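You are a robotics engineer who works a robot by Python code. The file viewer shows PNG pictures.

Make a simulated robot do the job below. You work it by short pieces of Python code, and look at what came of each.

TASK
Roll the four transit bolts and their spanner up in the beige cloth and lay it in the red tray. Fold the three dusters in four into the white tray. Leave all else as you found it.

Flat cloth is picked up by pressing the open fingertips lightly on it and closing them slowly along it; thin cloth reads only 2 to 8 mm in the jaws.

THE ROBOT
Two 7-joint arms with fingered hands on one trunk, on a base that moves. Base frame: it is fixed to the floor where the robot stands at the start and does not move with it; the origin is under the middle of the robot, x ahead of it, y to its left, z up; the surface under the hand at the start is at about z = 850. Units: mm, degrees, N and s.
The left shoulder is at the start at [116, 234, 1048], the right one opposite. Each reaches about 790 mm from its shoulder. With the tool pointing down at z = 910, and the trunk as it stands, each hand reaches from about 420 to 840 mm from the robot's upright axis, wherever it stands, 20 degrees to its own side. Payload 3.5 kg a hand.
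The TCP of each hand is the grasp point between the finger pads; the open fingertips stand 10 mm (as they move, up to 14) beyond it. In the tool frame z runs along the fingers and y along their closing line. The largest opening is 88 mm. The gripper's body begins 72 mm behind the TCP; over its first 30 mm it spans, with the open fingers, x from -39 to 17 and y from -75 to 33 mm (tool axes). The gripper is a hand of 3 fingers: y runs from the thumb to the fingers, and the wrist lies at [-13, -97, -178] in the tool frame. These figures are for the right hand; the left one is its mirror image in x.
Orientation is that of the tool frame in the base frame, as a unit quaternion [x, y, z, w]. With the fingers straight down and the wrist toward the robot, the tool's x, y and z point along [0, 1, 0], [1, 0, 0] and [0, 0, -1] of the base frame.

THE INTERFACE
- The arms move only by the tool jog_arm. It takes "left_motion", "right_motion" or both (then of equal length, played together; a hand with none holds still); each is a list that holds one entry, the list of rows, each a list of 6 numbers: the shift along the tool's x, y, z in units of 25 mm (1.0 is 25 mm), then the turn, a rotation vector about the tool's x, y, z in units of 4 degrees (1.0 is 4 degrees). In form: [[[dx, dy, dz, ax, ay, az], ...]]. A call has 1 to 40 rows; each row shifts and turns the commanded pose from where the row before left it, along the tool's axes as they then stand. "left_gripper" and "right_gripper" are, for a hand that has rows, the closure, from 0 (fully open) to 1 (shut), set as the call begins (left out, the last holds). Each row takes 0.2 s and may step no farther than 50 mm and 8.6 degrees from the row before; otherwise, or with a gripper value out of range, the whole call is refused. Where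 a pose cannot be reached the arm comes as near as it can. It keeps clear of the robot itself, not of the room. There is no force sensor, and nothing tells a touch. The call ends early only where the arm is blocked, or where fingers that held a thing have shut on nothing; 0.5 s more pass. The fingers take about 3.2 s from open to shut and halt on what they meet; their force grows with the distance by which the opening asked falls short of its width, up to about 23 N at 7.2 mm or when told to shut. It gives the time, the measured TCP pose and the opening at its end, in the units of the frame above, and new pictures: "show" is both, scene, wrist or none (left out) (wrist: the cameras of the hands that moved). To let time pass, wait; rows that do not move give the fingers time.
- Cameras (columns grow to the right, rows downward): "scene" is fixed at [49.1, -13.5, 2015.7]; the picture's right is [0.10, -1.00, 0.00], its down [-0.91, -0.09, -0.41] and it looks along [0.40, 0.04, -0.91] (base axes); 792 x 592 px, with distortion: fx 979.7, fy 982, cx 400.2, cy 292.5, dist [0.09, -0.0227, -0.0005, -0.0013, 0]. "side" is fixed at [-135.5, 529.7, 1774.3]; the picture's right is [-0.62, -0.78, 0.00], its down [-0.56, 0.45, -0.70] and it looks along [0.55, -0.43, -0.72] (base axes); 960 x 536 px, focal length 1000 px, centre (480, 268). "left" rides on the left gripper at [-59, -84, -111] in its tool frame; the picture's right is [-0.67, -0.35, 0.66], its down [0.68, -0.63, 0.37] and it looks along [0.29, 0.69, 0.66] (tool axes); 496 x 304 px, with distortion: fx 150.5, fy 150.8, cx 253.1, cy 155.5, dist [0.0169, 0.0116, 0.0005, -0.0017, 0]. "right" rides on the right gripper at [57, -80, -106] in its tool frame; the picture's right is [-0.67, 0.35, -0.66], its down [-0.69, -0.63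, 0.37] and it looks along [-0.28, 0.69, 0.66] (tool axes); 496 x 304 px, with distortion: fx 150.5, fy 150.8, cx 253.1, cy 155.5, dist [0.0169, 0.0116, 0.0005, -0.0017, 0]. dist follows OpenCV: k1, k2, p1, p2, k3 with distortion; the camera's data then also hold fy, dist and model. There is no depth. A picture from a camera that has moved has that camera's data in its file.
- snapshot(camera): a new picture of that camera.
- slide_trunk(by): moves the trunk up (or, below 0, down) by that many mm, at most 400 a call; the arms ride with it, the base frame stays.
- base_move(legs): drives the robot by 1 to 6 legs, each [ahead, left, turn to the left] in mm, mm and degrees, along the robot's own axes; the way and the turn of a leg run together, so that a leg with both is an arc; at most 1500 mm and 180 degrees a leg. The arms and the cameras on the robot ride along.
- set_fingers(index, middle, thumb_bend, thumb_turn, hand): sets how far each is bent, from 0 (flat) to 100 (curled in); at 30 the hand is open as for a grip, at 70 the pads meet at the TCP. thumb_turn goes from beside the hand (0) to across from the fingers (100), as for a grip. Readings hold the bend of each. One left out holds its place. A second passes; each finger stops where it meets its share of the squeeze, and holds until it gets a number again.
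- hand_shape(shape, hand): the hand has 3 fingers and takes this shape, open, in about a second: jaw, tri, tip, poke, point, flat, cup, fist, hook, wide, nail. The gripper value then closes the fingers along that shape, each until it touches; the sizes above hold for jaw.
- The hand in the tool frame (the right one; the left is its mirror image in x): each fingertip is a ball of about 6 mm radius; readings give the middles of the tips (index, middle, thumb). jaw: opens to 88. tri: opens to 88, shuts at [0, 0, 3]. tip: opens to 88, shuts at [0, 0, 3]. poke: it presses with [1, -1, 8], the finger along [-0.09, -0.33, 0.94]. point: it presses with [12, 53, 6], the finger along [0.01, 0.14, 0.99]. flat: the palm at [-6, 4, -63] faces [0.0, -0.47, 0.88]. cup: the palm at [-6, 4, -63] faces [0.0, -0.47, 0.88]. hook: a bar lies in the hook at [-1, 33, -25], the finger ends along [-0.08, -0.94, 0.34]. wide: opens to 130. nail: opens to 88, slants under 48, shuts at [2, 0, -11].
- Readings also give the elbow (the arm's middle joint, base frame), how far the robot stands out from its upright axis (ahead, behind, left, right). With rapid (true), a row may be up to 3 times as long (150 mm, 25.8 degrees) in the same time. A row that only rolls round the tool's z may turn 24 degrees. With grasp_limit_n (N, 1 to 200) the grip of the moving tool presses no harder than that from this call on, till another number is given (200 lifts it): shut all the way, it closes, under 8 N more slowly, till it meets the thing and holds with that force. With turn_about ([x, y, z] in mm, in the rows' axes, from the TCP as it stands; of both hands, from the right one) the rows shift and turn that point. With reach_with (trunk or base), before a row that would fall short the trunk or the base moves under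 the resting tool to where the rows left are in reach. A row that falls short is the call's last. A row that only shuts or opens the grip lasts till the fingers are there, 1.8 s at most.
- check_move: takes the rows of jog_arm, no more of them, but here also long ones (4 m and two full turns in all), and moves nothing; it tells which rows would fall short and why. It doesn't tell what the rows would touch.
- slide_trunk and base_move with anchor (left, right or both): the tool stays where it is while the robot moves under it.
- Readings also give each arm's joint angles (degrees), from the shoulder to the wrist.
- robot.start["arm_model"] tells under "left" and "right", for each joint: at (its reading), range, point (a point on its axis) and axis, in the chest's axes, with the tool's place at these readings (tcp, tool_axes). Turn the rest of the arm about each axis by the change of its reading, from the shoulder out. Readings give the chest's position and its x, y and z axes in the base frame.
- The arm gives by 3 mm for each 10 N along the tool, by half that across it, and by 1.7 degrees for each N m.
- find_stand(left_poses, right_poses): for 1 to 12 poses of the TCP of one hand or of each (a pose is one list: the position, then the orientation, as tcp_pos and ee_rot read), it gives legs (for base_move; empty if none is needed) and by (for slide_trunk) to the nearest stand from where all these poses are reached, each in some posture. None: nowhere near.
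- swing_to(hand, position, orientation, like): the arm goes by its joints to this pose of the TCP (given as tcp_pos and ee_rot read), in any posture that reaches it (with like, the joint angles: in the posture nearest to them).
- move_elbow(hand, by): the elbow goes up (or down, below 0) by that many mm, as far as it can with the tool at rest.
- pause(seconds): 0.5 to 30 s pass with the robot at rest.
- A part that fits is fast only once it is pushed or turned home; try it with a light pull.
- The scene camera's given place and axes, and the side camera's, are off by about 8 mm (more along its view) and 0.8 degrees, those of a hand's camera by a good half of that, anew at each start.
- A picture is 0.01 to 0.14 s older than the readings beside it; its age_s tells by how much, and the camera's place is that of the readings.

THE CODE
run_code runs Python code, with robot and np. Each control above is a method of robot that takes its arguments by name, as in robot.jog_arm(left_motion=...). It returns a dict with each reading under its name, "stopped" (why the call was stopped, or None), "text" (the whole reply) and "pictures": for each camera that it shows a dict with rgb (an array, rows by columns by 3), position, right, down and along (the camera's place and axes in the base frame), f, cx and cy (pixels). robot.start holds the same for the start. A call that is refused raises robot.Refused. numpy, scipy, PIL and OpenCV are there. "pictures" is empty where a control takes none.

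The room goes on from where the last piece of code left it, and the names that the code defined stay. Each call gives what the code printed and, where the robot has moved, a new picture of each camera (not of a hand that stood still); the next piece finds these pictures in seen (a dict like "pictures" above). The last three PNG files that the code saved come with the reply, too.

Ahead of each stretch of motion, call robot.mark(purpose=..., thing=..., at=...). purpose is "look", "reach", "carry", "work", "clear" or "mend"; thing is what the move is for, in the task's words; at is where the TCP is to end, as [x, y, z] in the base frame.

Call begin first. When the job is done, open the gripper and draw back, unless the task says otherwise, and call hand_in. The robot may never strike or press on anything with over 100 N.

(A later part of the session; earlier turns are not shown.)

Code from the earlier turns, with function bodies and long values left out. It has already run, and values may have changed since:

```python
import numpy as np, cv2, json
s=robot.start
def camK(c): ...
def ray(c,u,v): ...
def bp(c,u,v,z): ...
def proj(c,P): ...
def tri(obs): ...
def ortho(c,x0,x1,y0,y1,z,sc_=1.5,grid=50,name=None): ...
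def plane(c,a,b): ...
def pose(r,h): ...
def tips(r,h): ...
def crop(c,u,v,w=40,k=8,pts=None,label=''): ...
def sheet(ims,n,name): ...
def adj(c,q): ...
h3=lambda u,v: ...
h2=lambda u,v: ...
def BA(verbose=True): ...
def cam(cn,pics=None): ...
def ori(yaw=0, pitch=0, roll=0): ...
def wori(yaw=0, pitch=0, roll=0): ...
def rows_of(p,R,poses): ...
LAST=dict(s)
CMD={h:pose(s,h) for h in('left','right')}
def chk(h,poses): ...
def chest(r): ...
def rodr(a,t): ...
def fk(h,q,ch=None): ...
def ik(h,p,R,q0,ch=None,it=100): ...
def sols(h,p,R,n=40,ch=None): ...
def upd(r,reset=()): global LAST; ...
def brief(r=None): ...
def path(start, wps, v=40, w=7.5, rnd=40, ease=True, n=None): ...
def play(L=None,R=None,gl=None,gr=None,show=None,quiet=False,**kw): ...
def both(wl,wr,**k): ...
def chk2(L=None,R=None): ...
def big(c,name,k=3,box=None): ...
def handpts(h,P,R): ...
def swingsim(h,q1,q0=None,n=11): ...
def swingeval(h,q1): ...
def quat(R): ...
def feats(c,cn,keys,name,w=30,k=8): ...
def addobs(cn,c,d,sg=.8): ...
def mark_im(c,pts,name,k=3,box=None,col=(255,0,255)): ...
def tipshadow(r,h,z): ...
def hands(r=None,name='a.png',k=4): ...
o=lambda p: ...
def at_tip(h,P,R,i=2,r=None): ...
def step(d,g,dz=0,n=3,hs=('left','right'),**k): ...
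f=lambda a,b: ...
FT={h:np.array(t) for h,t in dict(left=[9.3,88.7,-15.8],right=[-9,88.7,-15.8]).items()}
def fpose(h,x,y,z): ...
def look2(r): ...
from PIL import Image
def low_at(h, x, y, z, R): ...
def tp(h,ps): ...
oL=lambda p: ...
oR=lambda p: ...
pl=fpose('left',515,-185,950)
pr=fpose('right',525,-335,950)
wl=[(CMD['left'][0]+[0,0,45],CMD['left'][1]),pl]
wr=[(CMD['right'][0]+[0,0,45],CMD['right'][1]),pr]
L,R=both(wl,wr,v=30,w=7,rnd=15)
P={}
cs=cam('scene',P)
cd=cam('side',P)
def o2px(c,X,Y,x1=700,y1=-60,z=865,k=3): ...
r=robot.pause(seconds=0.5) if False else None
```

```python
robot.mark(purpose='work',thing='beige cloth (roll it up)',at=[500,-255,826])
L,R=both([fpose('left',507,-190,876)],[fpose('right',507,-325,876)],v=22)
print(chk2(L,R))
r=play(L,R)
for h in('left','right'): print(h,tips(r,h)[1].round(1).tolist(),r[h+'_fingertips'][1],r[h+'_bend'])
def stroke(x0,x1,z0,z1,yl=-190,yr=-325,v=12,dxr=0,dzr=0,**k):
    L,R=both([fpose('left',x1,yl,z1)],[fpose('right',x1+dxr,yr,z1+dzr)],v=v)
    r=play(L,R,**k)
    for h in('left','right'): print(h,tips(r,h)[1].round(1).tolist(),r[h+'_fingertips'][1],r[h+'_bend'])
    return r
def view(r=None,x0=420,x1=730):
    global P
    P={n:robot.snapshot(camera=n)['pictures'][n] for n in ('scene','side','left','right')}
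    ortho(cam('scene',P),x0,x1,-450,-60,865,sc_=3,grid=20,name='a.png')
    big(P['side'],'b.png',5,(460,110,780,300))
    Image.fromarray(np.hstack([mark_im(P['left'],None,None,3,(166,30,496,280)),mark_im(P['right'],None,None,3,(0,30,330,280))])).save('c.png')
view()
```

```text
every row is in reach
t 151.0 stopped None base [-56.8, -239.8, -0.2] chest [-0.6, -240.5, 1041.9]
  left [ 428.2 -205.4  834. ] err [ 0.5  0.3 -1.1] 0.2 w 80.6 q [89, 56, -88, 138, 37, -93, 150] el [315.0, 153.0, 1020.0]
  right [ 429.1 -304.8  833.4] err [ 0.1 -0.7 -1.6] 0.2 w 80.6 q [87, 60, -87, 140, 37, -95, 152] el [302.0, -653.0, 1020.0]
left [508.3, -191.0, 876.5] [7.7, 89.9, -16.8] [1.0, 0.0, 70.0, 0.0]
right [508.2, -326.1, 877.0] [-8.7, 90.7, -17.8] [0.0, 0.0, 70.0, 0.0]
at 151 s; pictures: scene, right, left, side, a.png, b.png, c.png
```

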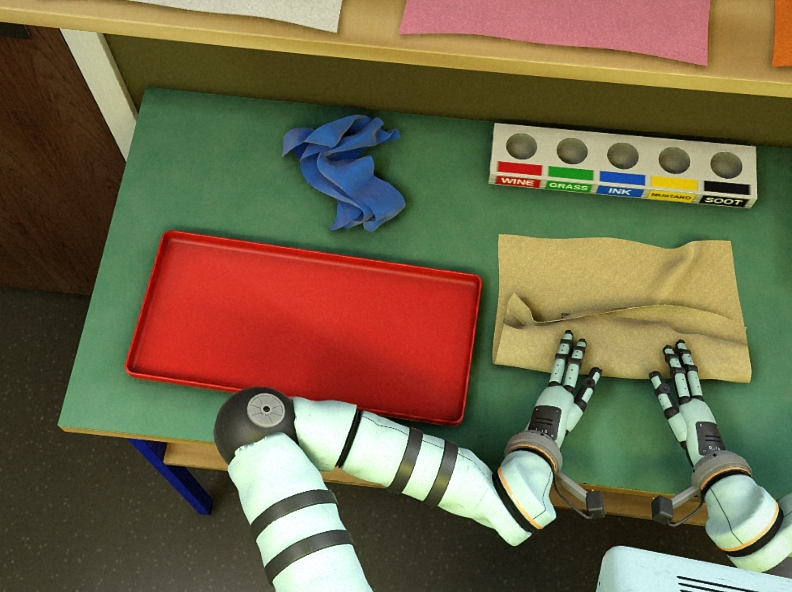

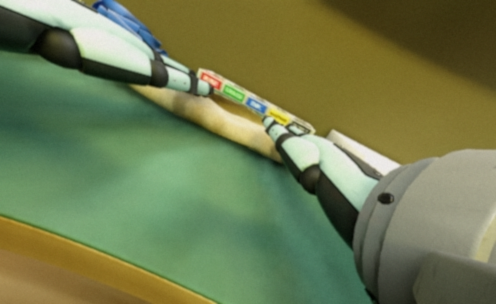

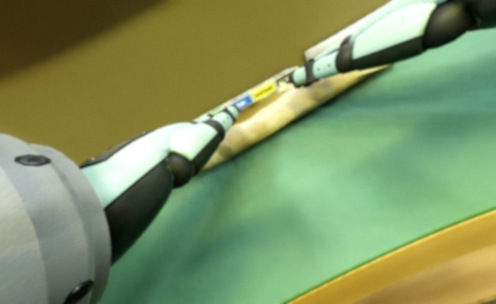

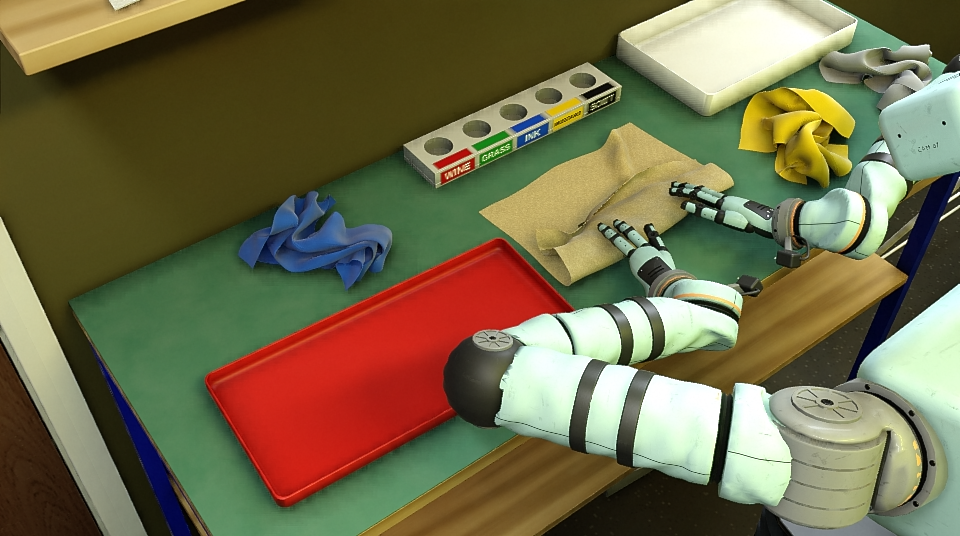

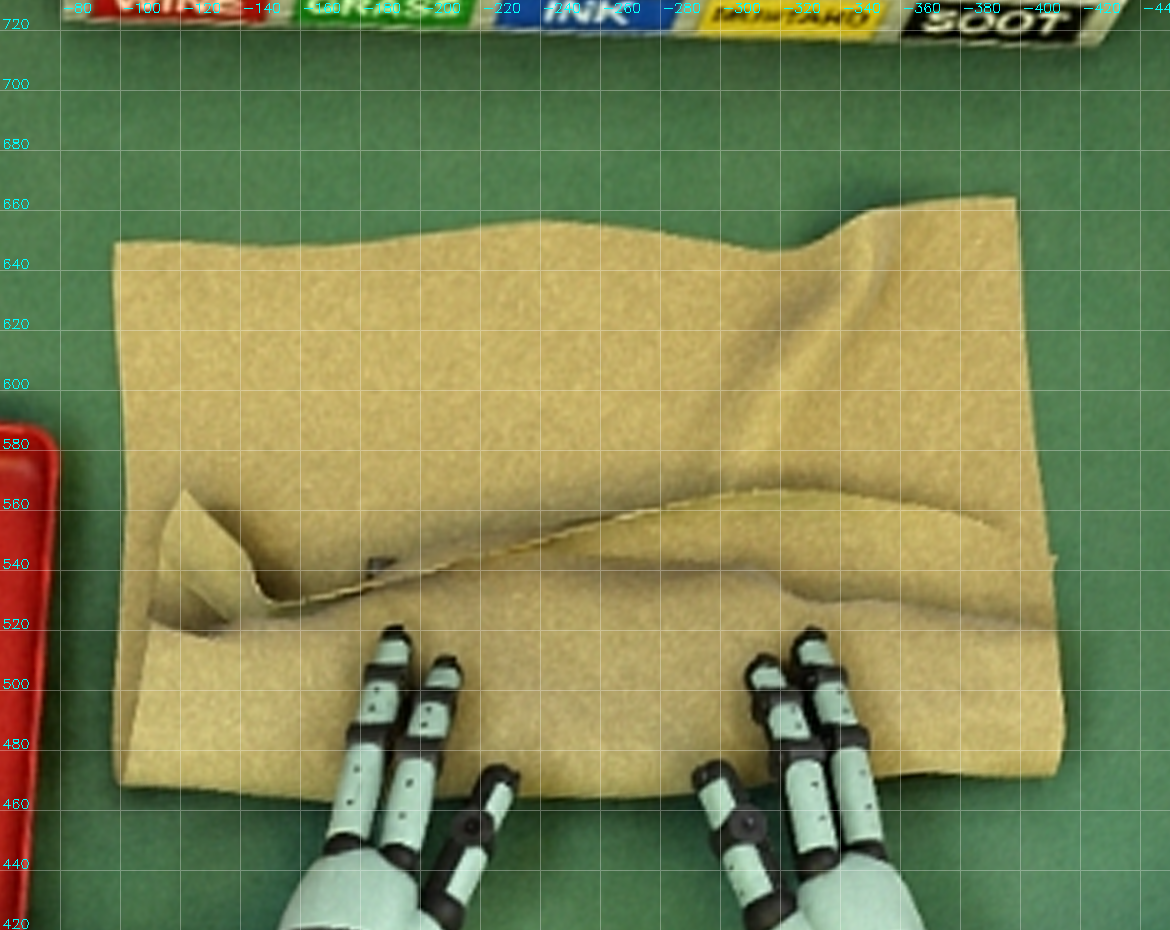

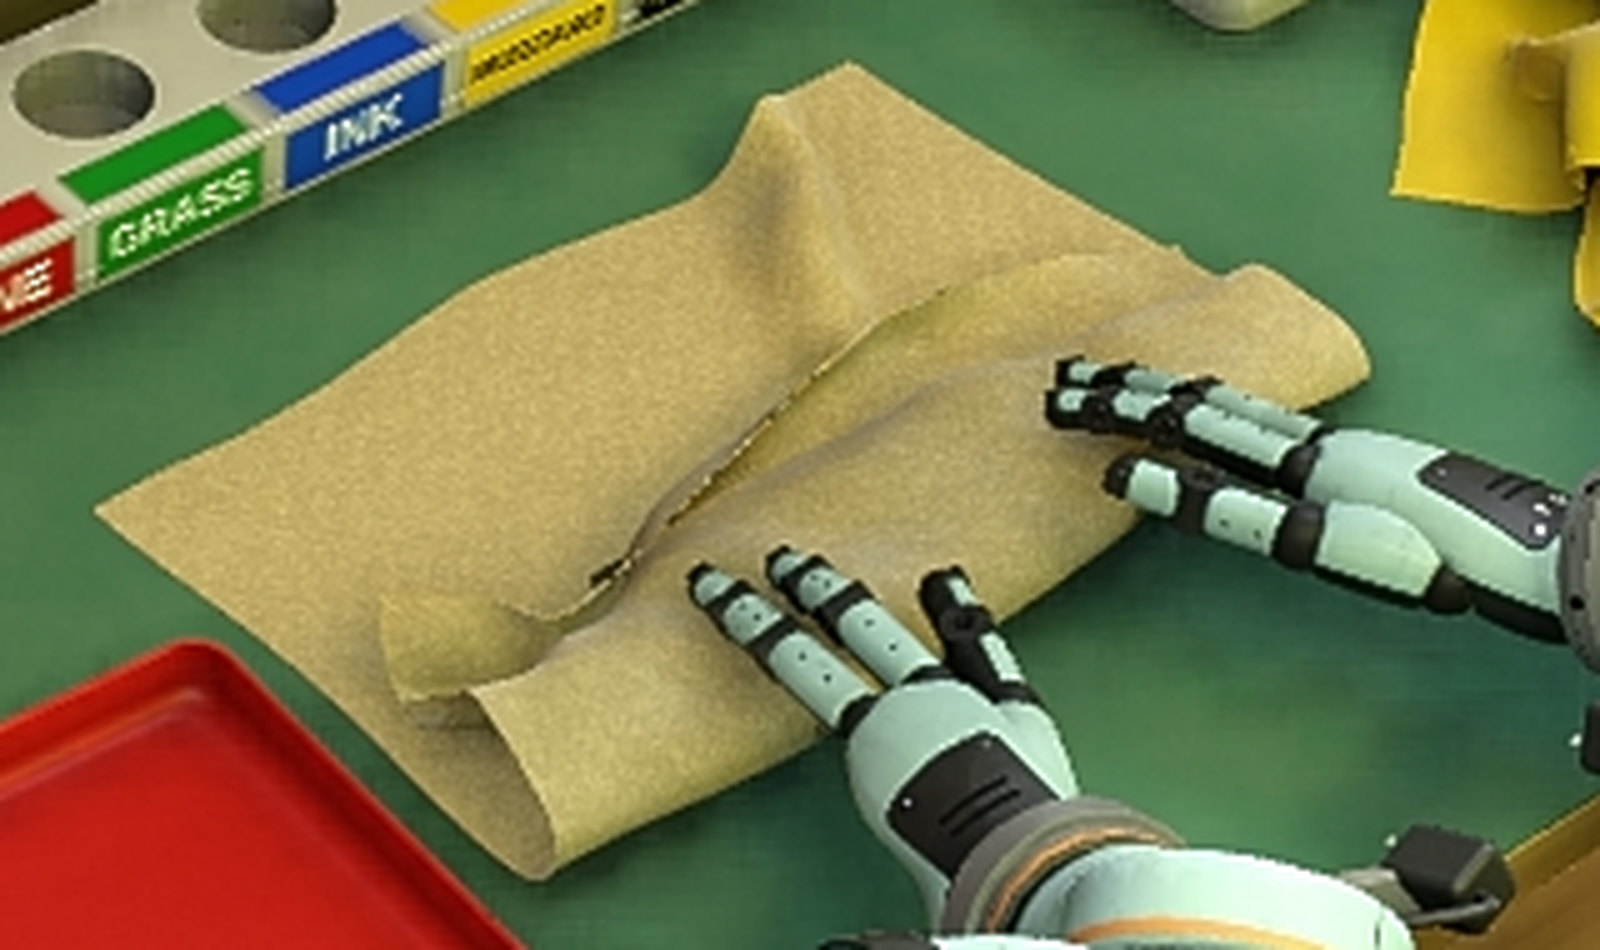

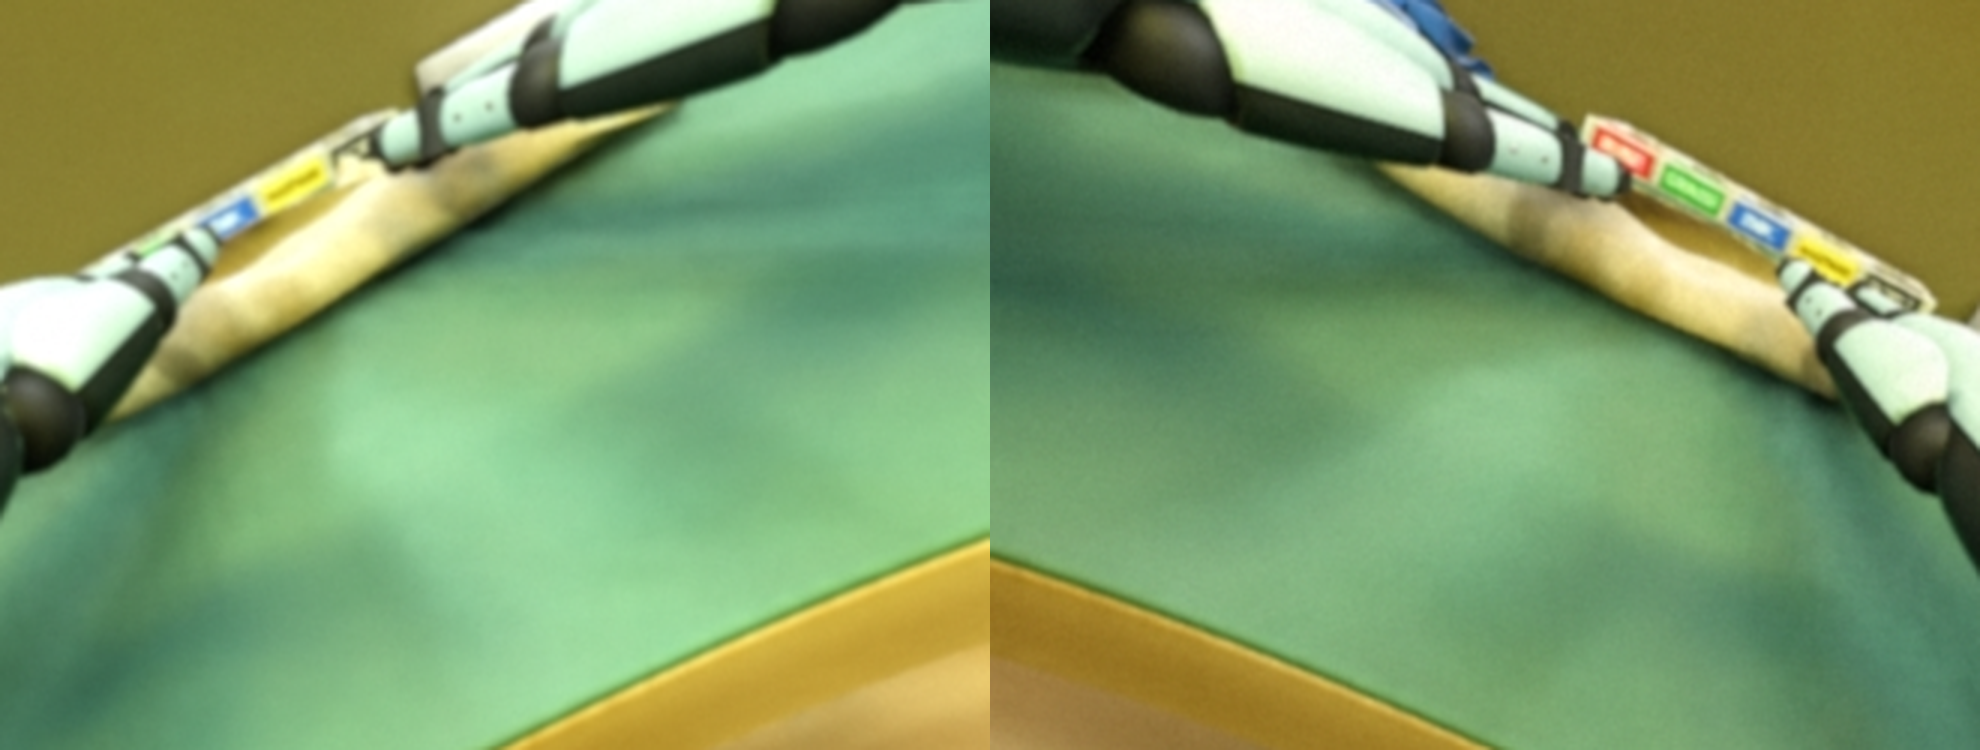

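```python
r=stroke(507,567,876,866.5,v=10)
view()
```

```text
t 153.1 stopped None base [-56.8, -239.7, -0.2] chest [-0.6, -240.5, 1043.0]
  left [ 488.5 -205.6  823.4] err [ 0.8  0.1 -2.2] 0.3 w 80.6 q [91, 56, -88, 125, 32, -77, 143] el [317.0, 149.0, 1028.0]
  right [ 490.  -304.8  823.3] err [ 1.  -0.7 -2.2] 0.4 w 80.6 q [89, 59, -88, 128, 32, -80, 145] el [306.0, -648.0, 1028.0]
left [567.7, -188.4, 864.4] [10.5, 88.6, -17.0] [1.0, 1.0, 70.0, 0.0]
right [567.9, -329.2, 866.1] [-12.1, 89.5, -18.3] [0.0, 0.0, 70.0, 0.0]
at 153 s; pictures: scene, right, left, side, a.png, b.png, c.png
```

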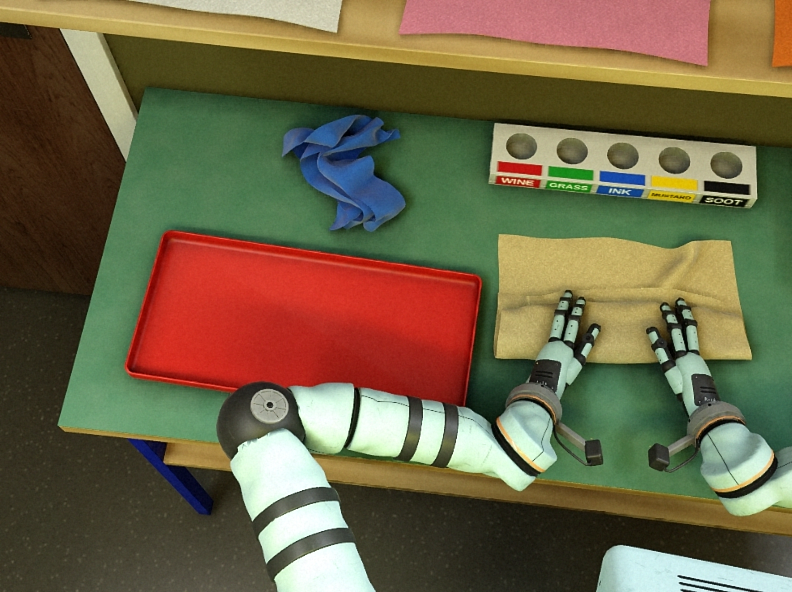

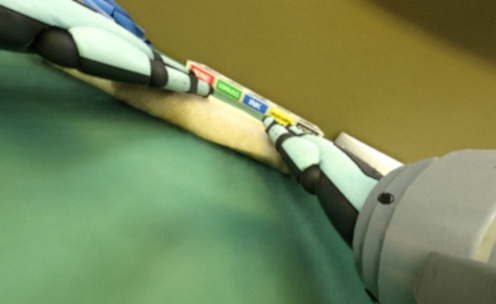

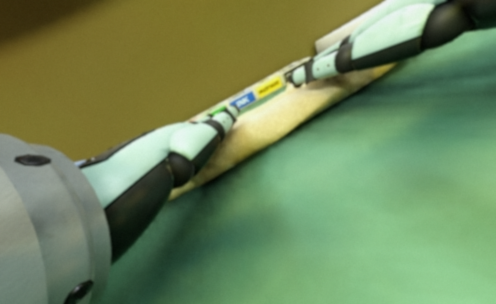

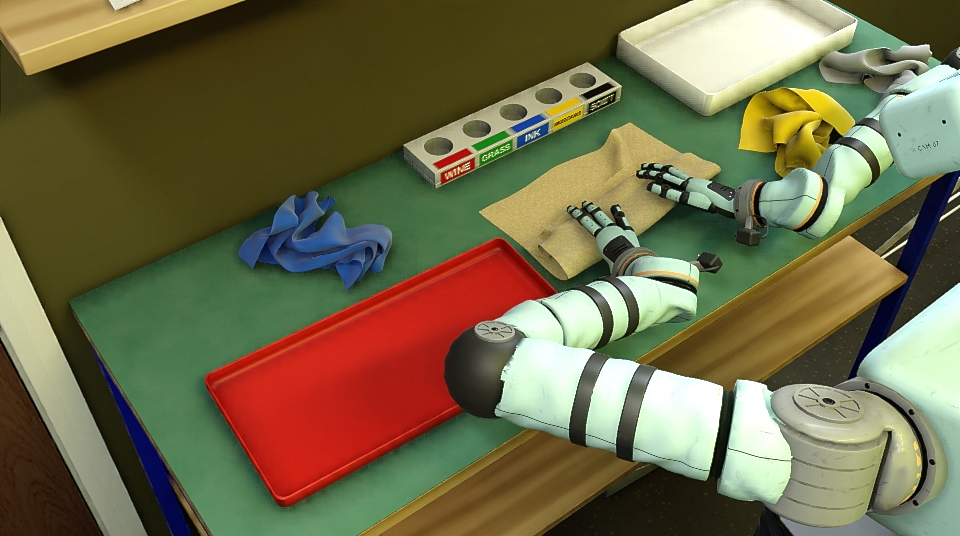

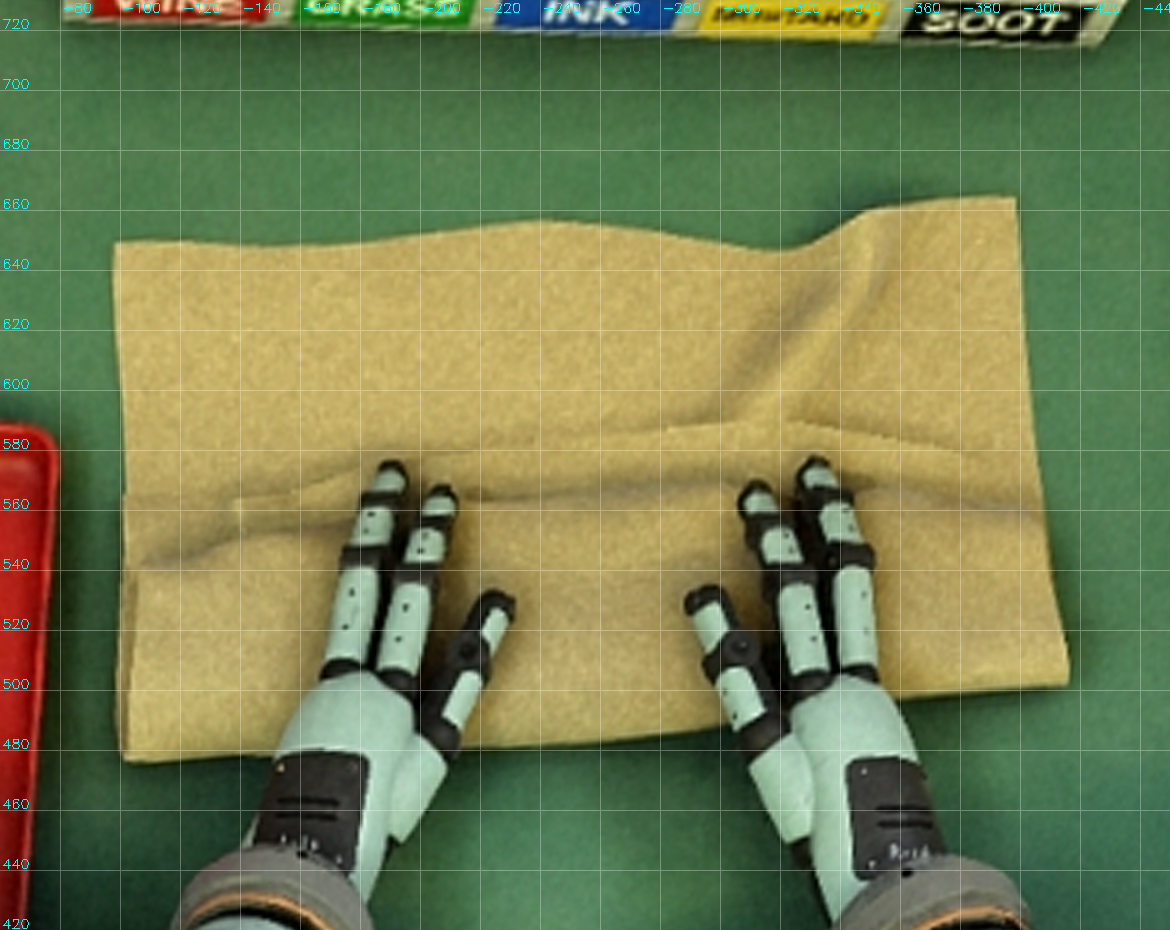

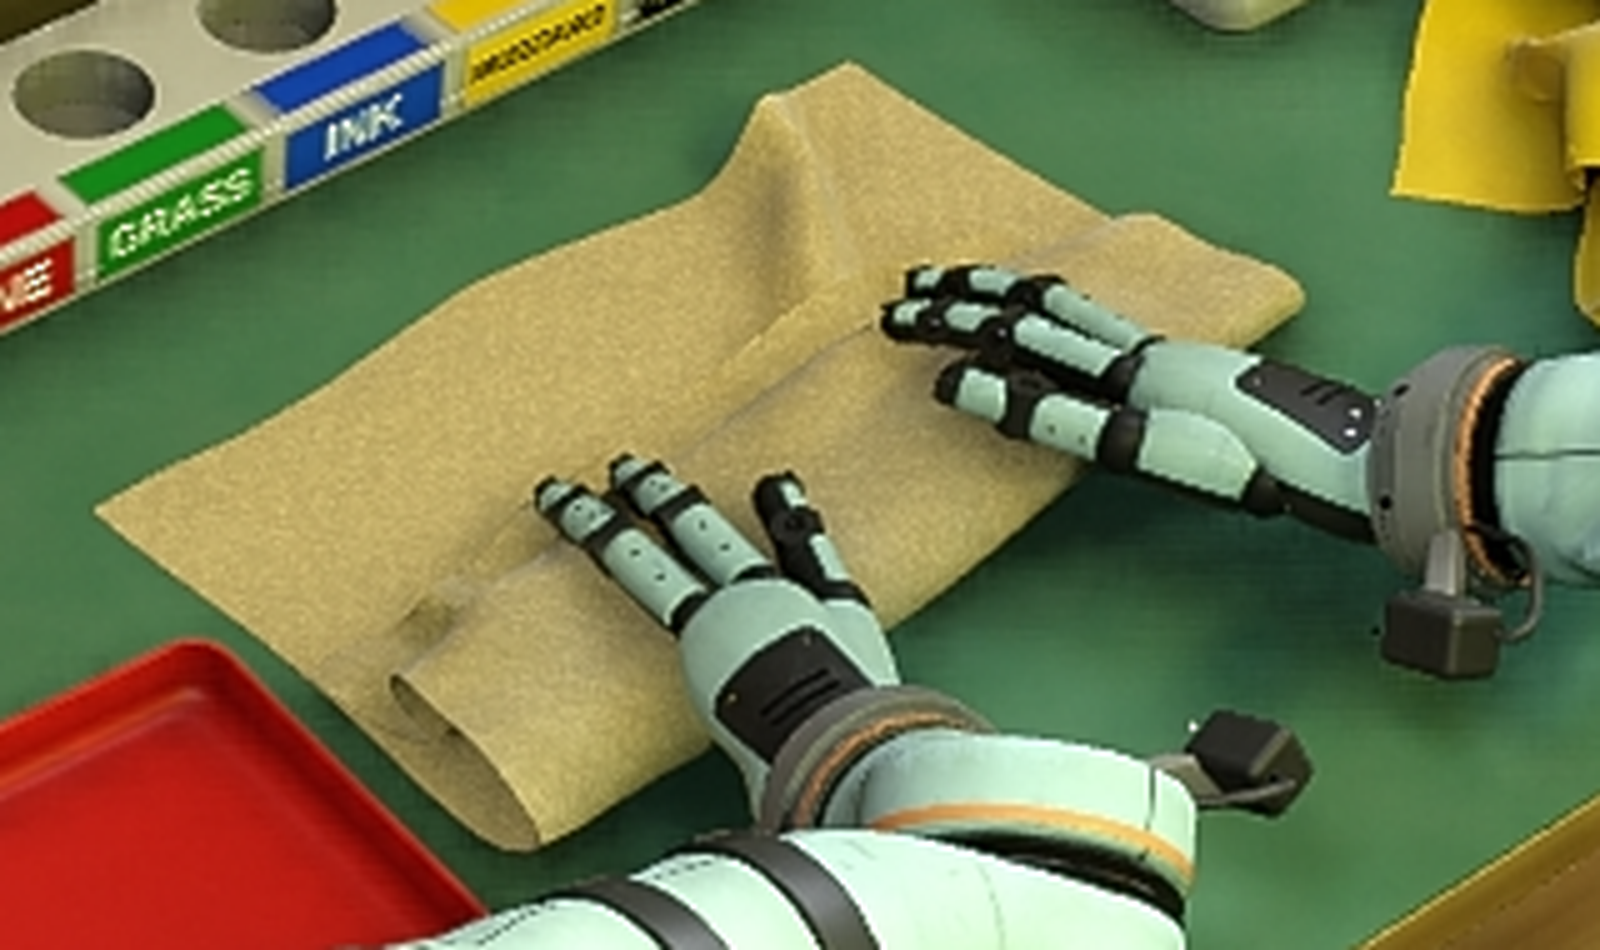

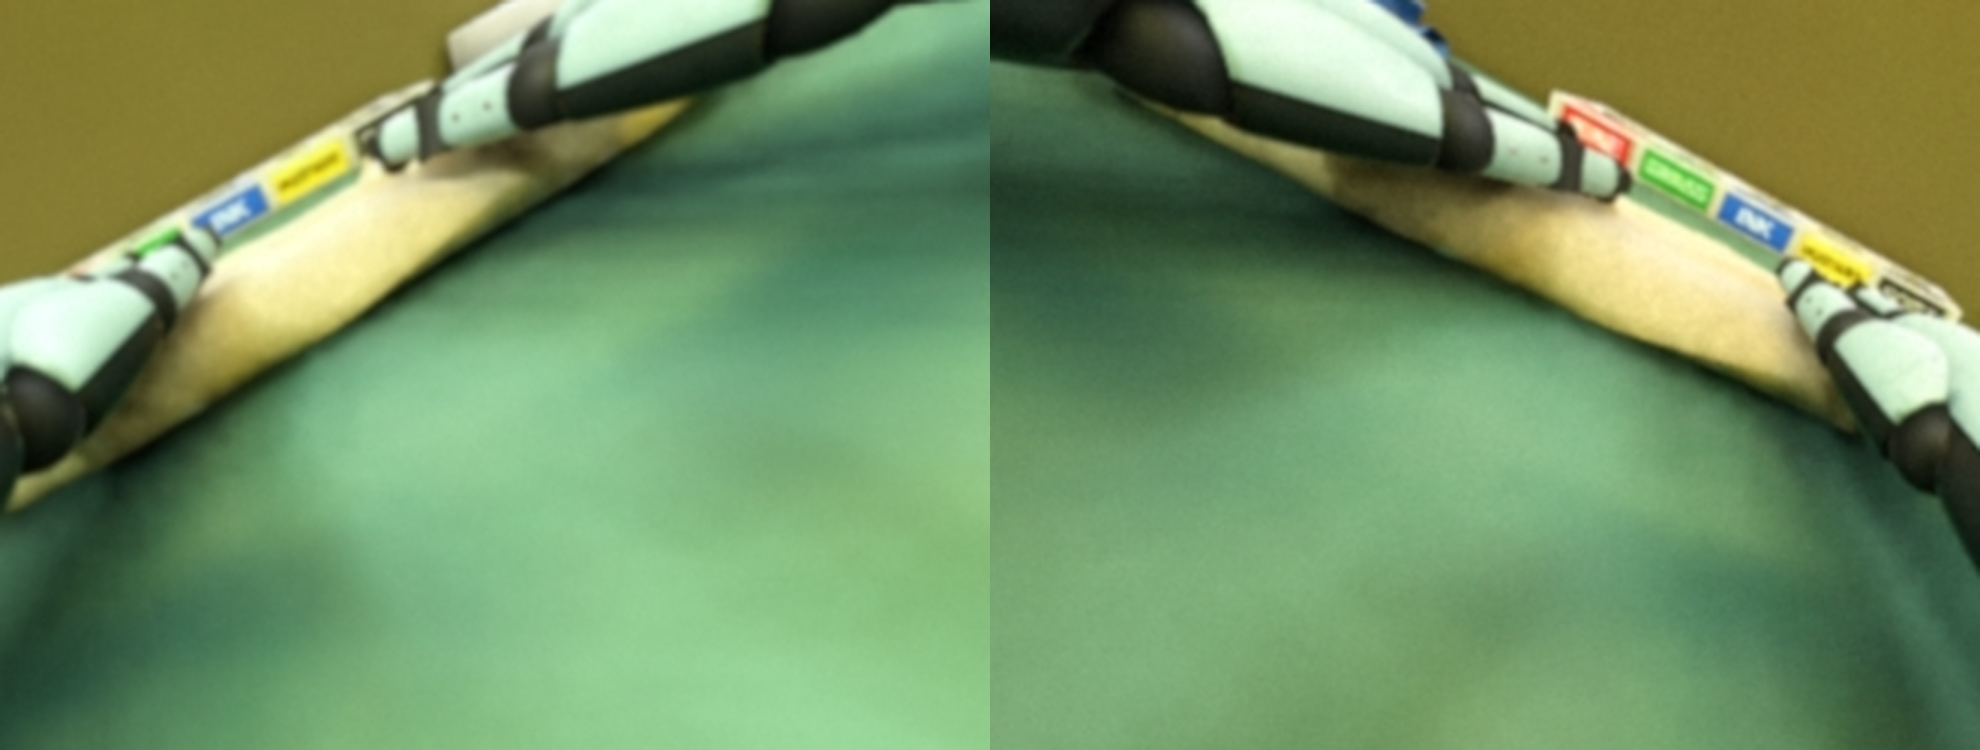

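```python
cs0=cam('scene',s['pictures'])
ortho(cs0,390,620,-90,360,864,sc_=3.4,grid=20,name='a.png')
big(P['scene'],'b.png',6,(480,260,770,400))
big(P['side'],'c.png',8,(520,150,730,290))
```

```text
at 153 s; pictures: a.png, b.png, c.png
```

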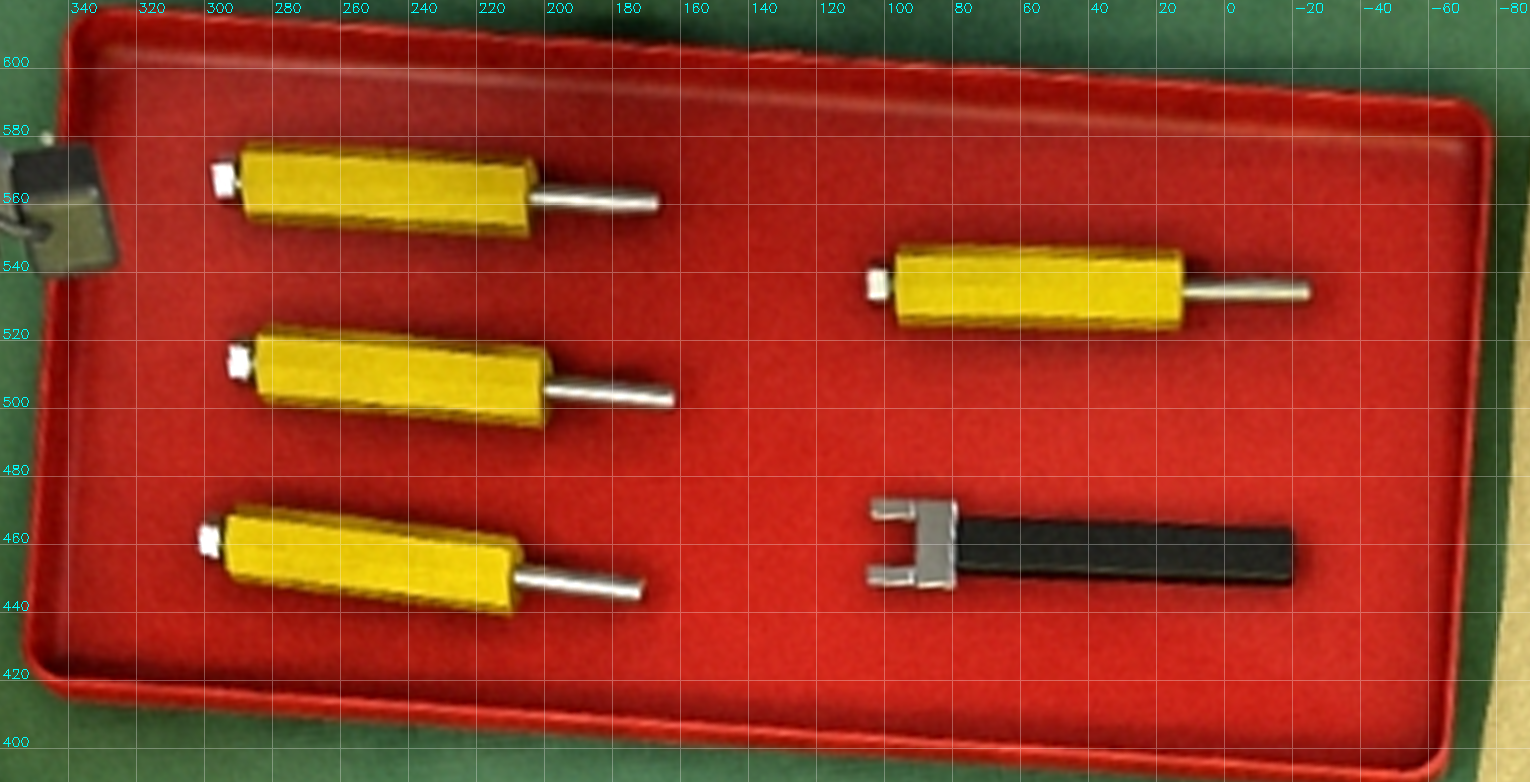

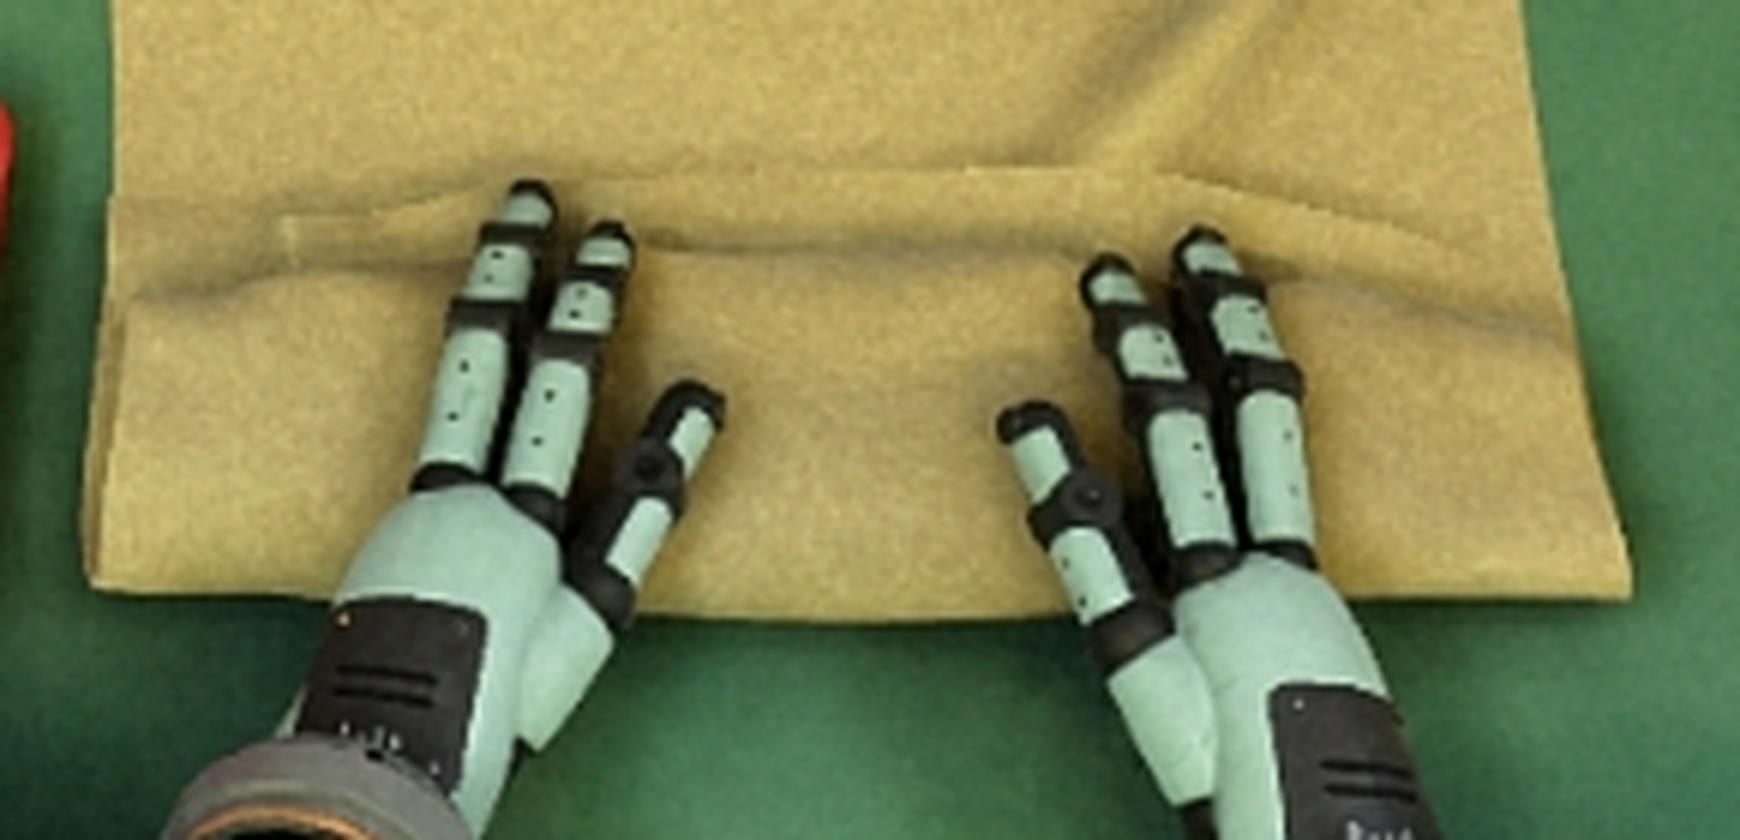

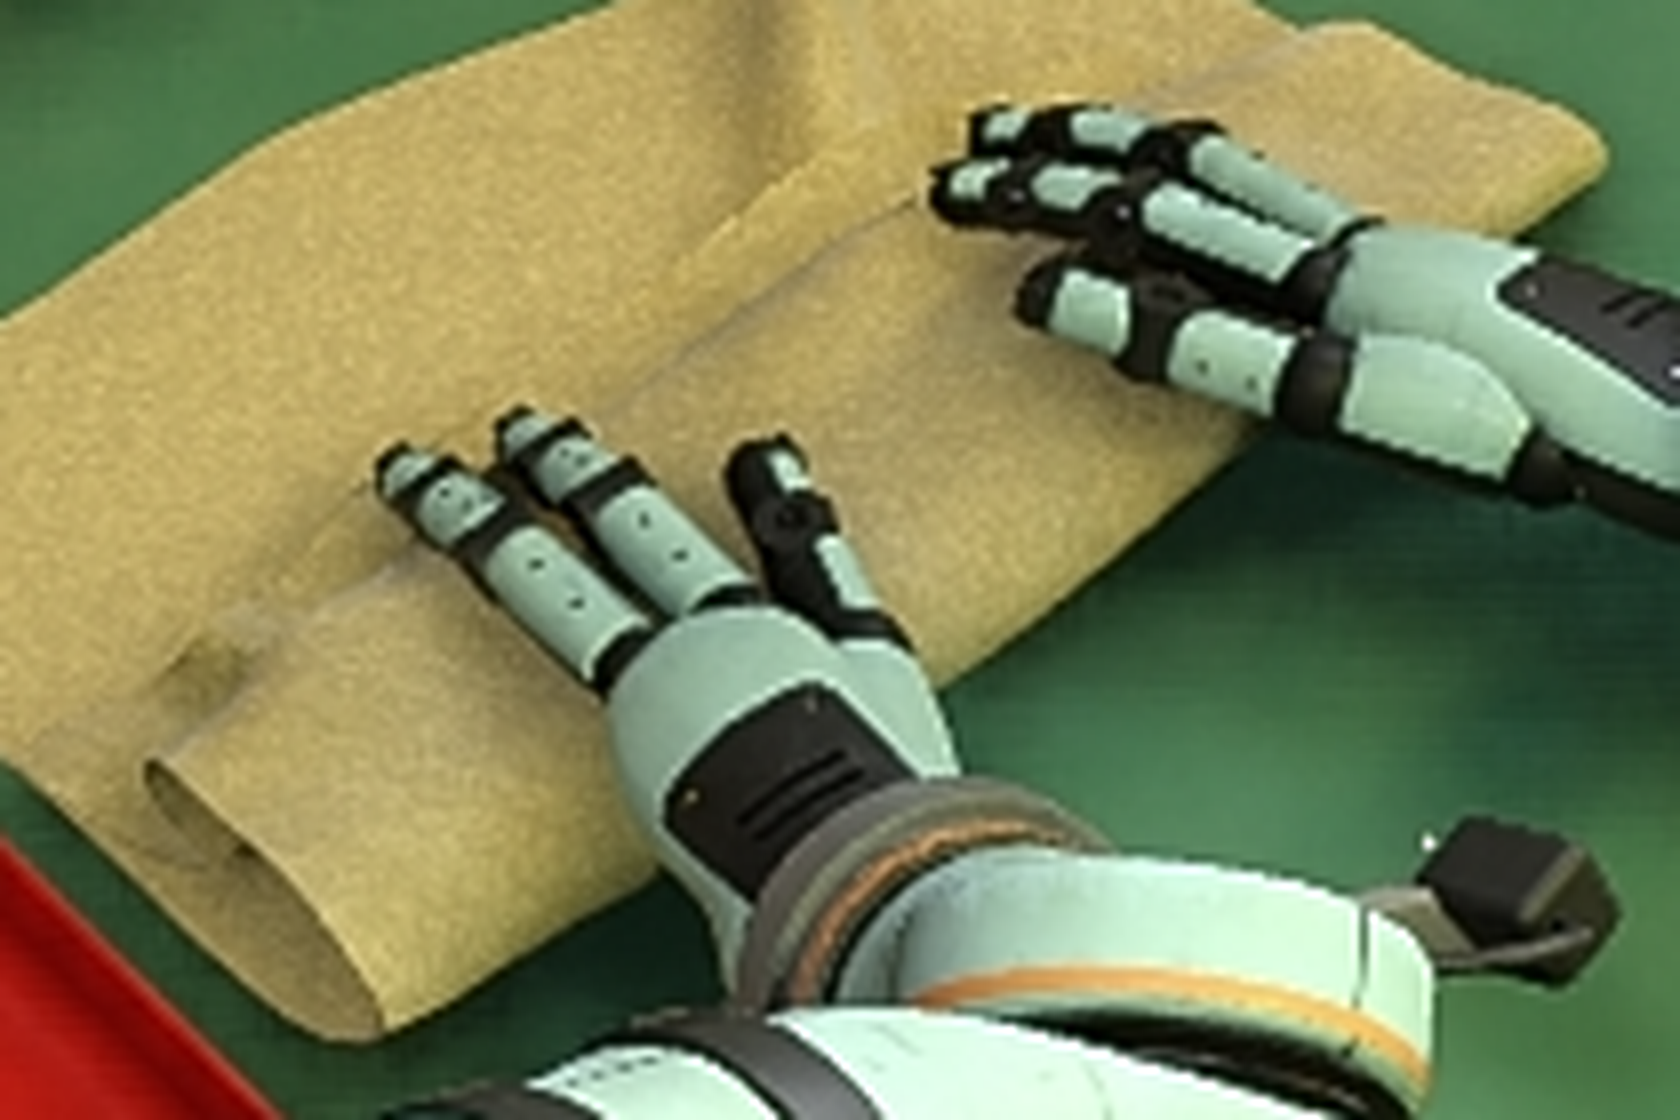

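```python
cs=cam('scene',P); cd=cam('side',P)
def T2(a,b): 
    p,e=tri([(cs,480+a[0]/6-.5,260+a[1]/6-.5),(cd,520+b[0]/8-.5,150+b[1]/8-.5)]); return p.round(1),round(float(e[0]),1)
for nm,(a,b) in dict(Ltip=((530,195),(395,460)),Lpip=((482,315),(490,525)),Lmcp=((450,478),(625,655)),Lipip=((565,350),(603,485)),Rtip=((1200,240),(985,118)),Rpip=((1265,378),(1180,140)),Rmcp=((1283,555),(1365,228)),Ripip=((1168,398),(1140,190)),
   Lfront=((128,308),(150,768)),Lrear=((97,588),(384,1028)),Rrear=((1632,595),(1607,158)),Rfront=((1572,352),(1345,22))).items(): print(nm,T2(a,b))
brief()
for p in (22,28,32):
    for h,Rm in(('left',ori(-8,p,-22)),('right',ori(4,p,22))):
        t=np.array([540,-180 if h=='left' else -320,876.]); p0=t-Rm@FT[h]; sg=-1 if h=='left' else 1
        pts=dict(cam=[sg*58,-82,-108],wrist=[-sg*13,-97,-178],heel=[-sg*24,-57,-109],palm=[-sg*6,4,-63],idx=[sg*9.6,80,-20.4],th=[sg*33,48,-39])
        print(p,h,{k:(p0+Rm@np.array(v)).round(0).tolist() for k,v in pts.items()})
```

```text
Ltip (array([ 572.6, -189.8,  867.3]), 0.5)
Lpip (array([ 536.9, -177.6,  884.9]), 0.9)
Lmcp (array([ 498.7, -171.5,  887.7]), 0.5)
Lipip (array([ 527.9, -193.8,  891.1]), 0.8)
Rtip (array([ 572.8, -329.5,  870.5]), 0.5)
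Rpip (array([ 536.1, -337.8,  885.4]), 0.4)
Rmcp (array([ 494.2, -337.7,  893.6]), 0.3)
Ripip (array([ 526.7, -316.5,  891.8]), 0.2)
Lfront (array([ 537.7, -105.3,  871.9]), 0.9)
Lrear (array([ 477.8, -102.6,  862.3]), 0.4)
Rrear (array([ 504.4, -417.6,  861.1]), 0.2)
Rfront (array([ 557.8, -407.8,  862.4]), 0.9)
t 153.1 stopped None base [-56.8, -239.7, -0.2] chest [-0.6, -240.5, 1043.0]
  left [ 488.5 -205.6  823.4] err [ 0.8  0.1 -2.2] 0.3 w 80.6 q [91, 56, -88, 125, 32, -77, 143] el [317.0, 149.0, 1028.0]
  right [ 490.  -304.8  823.3] err [ 1.  -0.7 -2.2] 0.4 w 80.6 q [89, 59, -88, 128, 32, -80, 145] el [306.0, -648.0, 1028.0]
22 left {'cam': [342.0, -207.0, 921.0], 'wrist': [314.0, -114.0, 950.0], 'heel': [375.0, -131.0, 900.0], 'palm': [445.0, -165.0, 888.0], 'idx': [528.0, -196.0, 884.0], 'th': [489.0, -210.0, 898.0]}
22 right {'cam': [344.0, -280.0, 921.0], 'wrist': [310.0, -370.0, 949.0], 'heel': [372.0, -358.0, 900.0], 'palm': [444.0, -328.0, 888.0], 'idx': [529.0, -304.0, 884.0], 'th': [491.0, -287.0, 898.0]}
28 left {'cam': [339.0, -214.0, 902.0], 'wrist': [306.0, -122.0, 927.0], 'heel': [372.0, -137.0, 883.0], 'palm': [444.0, -169.0, 879.0], 'idx': [528.0, -196.0, 883.0], 'th': [488.0, -212.0, 893.0]}
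28 right {'cam': [342.0, -272.0, 902.0], 'wrist': [302.0, -361.0, 926.0], 'heel': [369.0, -351.0, 883.0], 'palm': [443.0, -325.0, 879.0], 'idx': [529.0, -303.0, 883.0], 'th': [491.0, -285.0, 893.0]}
32 left {'cam': [339.0, -219.0, 890.0], 'wrist': [301.0, -128.0, 911.0], 'heel': [371.0, -142.0, 872.0], 'palm': [443.0, -171.0, 873.0], 'idx': [528.0, -196.0, 882.0], 'th': [488.0, -213.0, 890.0]}
32 right {'cam': [342.0, -267.0, 890.0], 'wrist': [298.0, -355.0, 911.0], 'heel': [368.0, -347.0, 872.0], 'palm': [443.0, -322.0, 873.0], 'idx': [529.0, -303.0, 882.0], 'th': [491.0, -284.0, 890.0]}
at 153 s; pictures: none, as the robot has not moved
```

```python
def fp(h,x,y,z,p=22):
    Rm=ori(-8,p,-22) if h=='left' else ori(4,p,22)
    return (np.array([x,y,z],float)-Rm@FT[h],Rm)
L1=path(CMD['left'],[fp('left',565,-190,894),fp('left',470,-178,894,16),fp('left',467,-178,874,16)],v=30,rnd=12)
L2=path(L1[-1],[fp('left',520,-178,874,16)],v=9)
print(chk2(L1+L2),len(L1),len(L2))
print([ (p+Rm@FT['left']).round(0).tolist() for p,Rm in L1])
```

```text
every row is in reach 7 8
[[566.0, -190.0, 881.0], [553.0, -188.0, 894.0], [528.0, -185.0, 894.0], [504.0, -182.0, 894.0], [479.0, -179.0, 894.0], [468.0, -178.0, 883.0], [467.0, -178.0, 874.0]]
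at 153 s; pictures: scene, side
```

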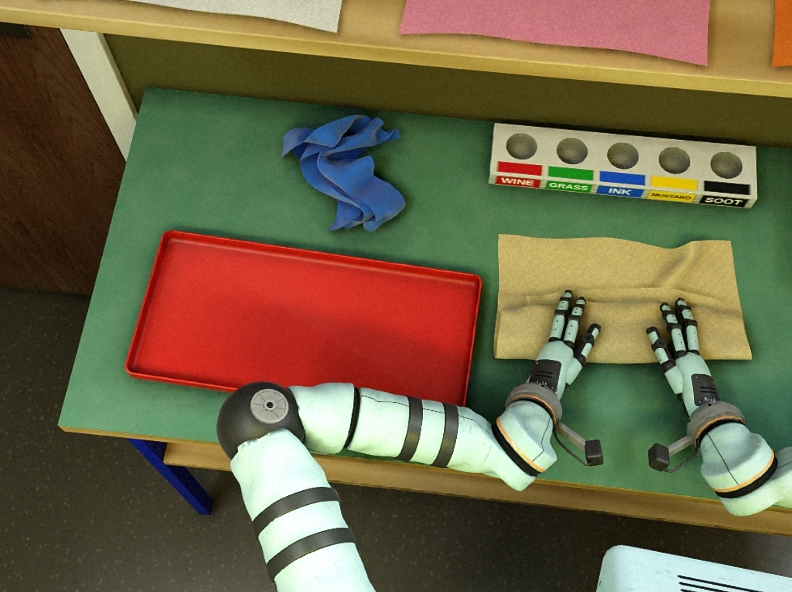

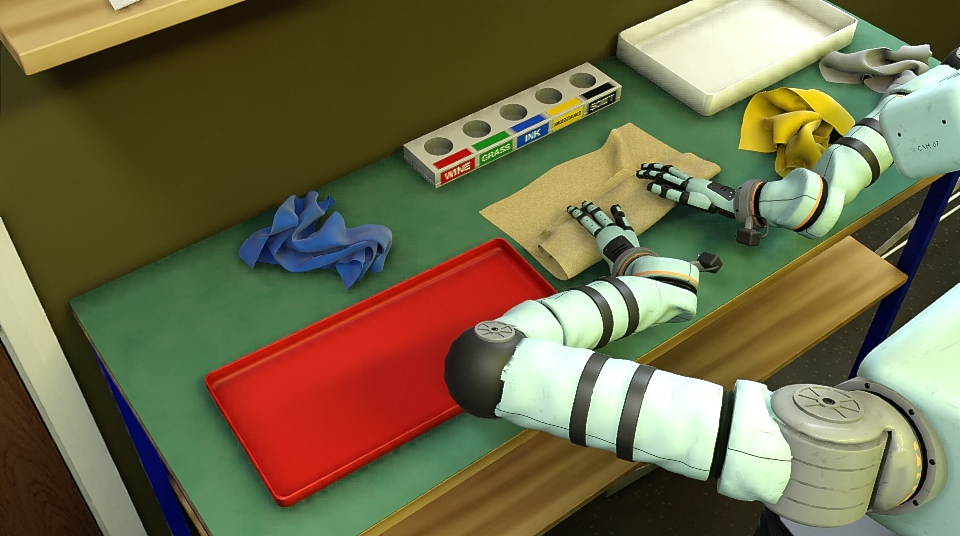

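```python
robot.mark(purpose='work',thing='beige cloth (roll it up)',at=[440,-195,842])
r=play(L1+L2,None)
for h in('left','right'): print(h,tips(r,h)[1].round(1).tolist(),r[h+'_fingertips'][1],r[h+'_bend'])
view()
```

```text
t 157.0 stopped None base [-56.8, -239.8, -0.2] chest [-0.9, -240.5, 1042.3]
  left [ 437.2 -190.2  839.7] err [ 0.6 -0.2 -1. ] 0.6 w 80.6 q [40, 26, -27, 134, 45, -104, 90] el [198.0, 94.0, 789.0]
  right [ 489.7 -304.8  824.5] err [ 0.7 -0.7 -1. ] 0.2 w 80.6 q [89, 59, -88, 128, 33, -80, 145] el [306.0, -648.0, 1028.0]
left [520.2, -176.4, 874.0] [10.5, 88.6, -17.0] [1.0, 0.0, 70.0, 0.0]
right [567.5, -325.5, 865.6] [-9.1, 88.5, -15.7] [0.0, 1.0, 70.0, 0.0]
at 157 s; pictures: scene, left, side, a.png, b.png, c.png
```

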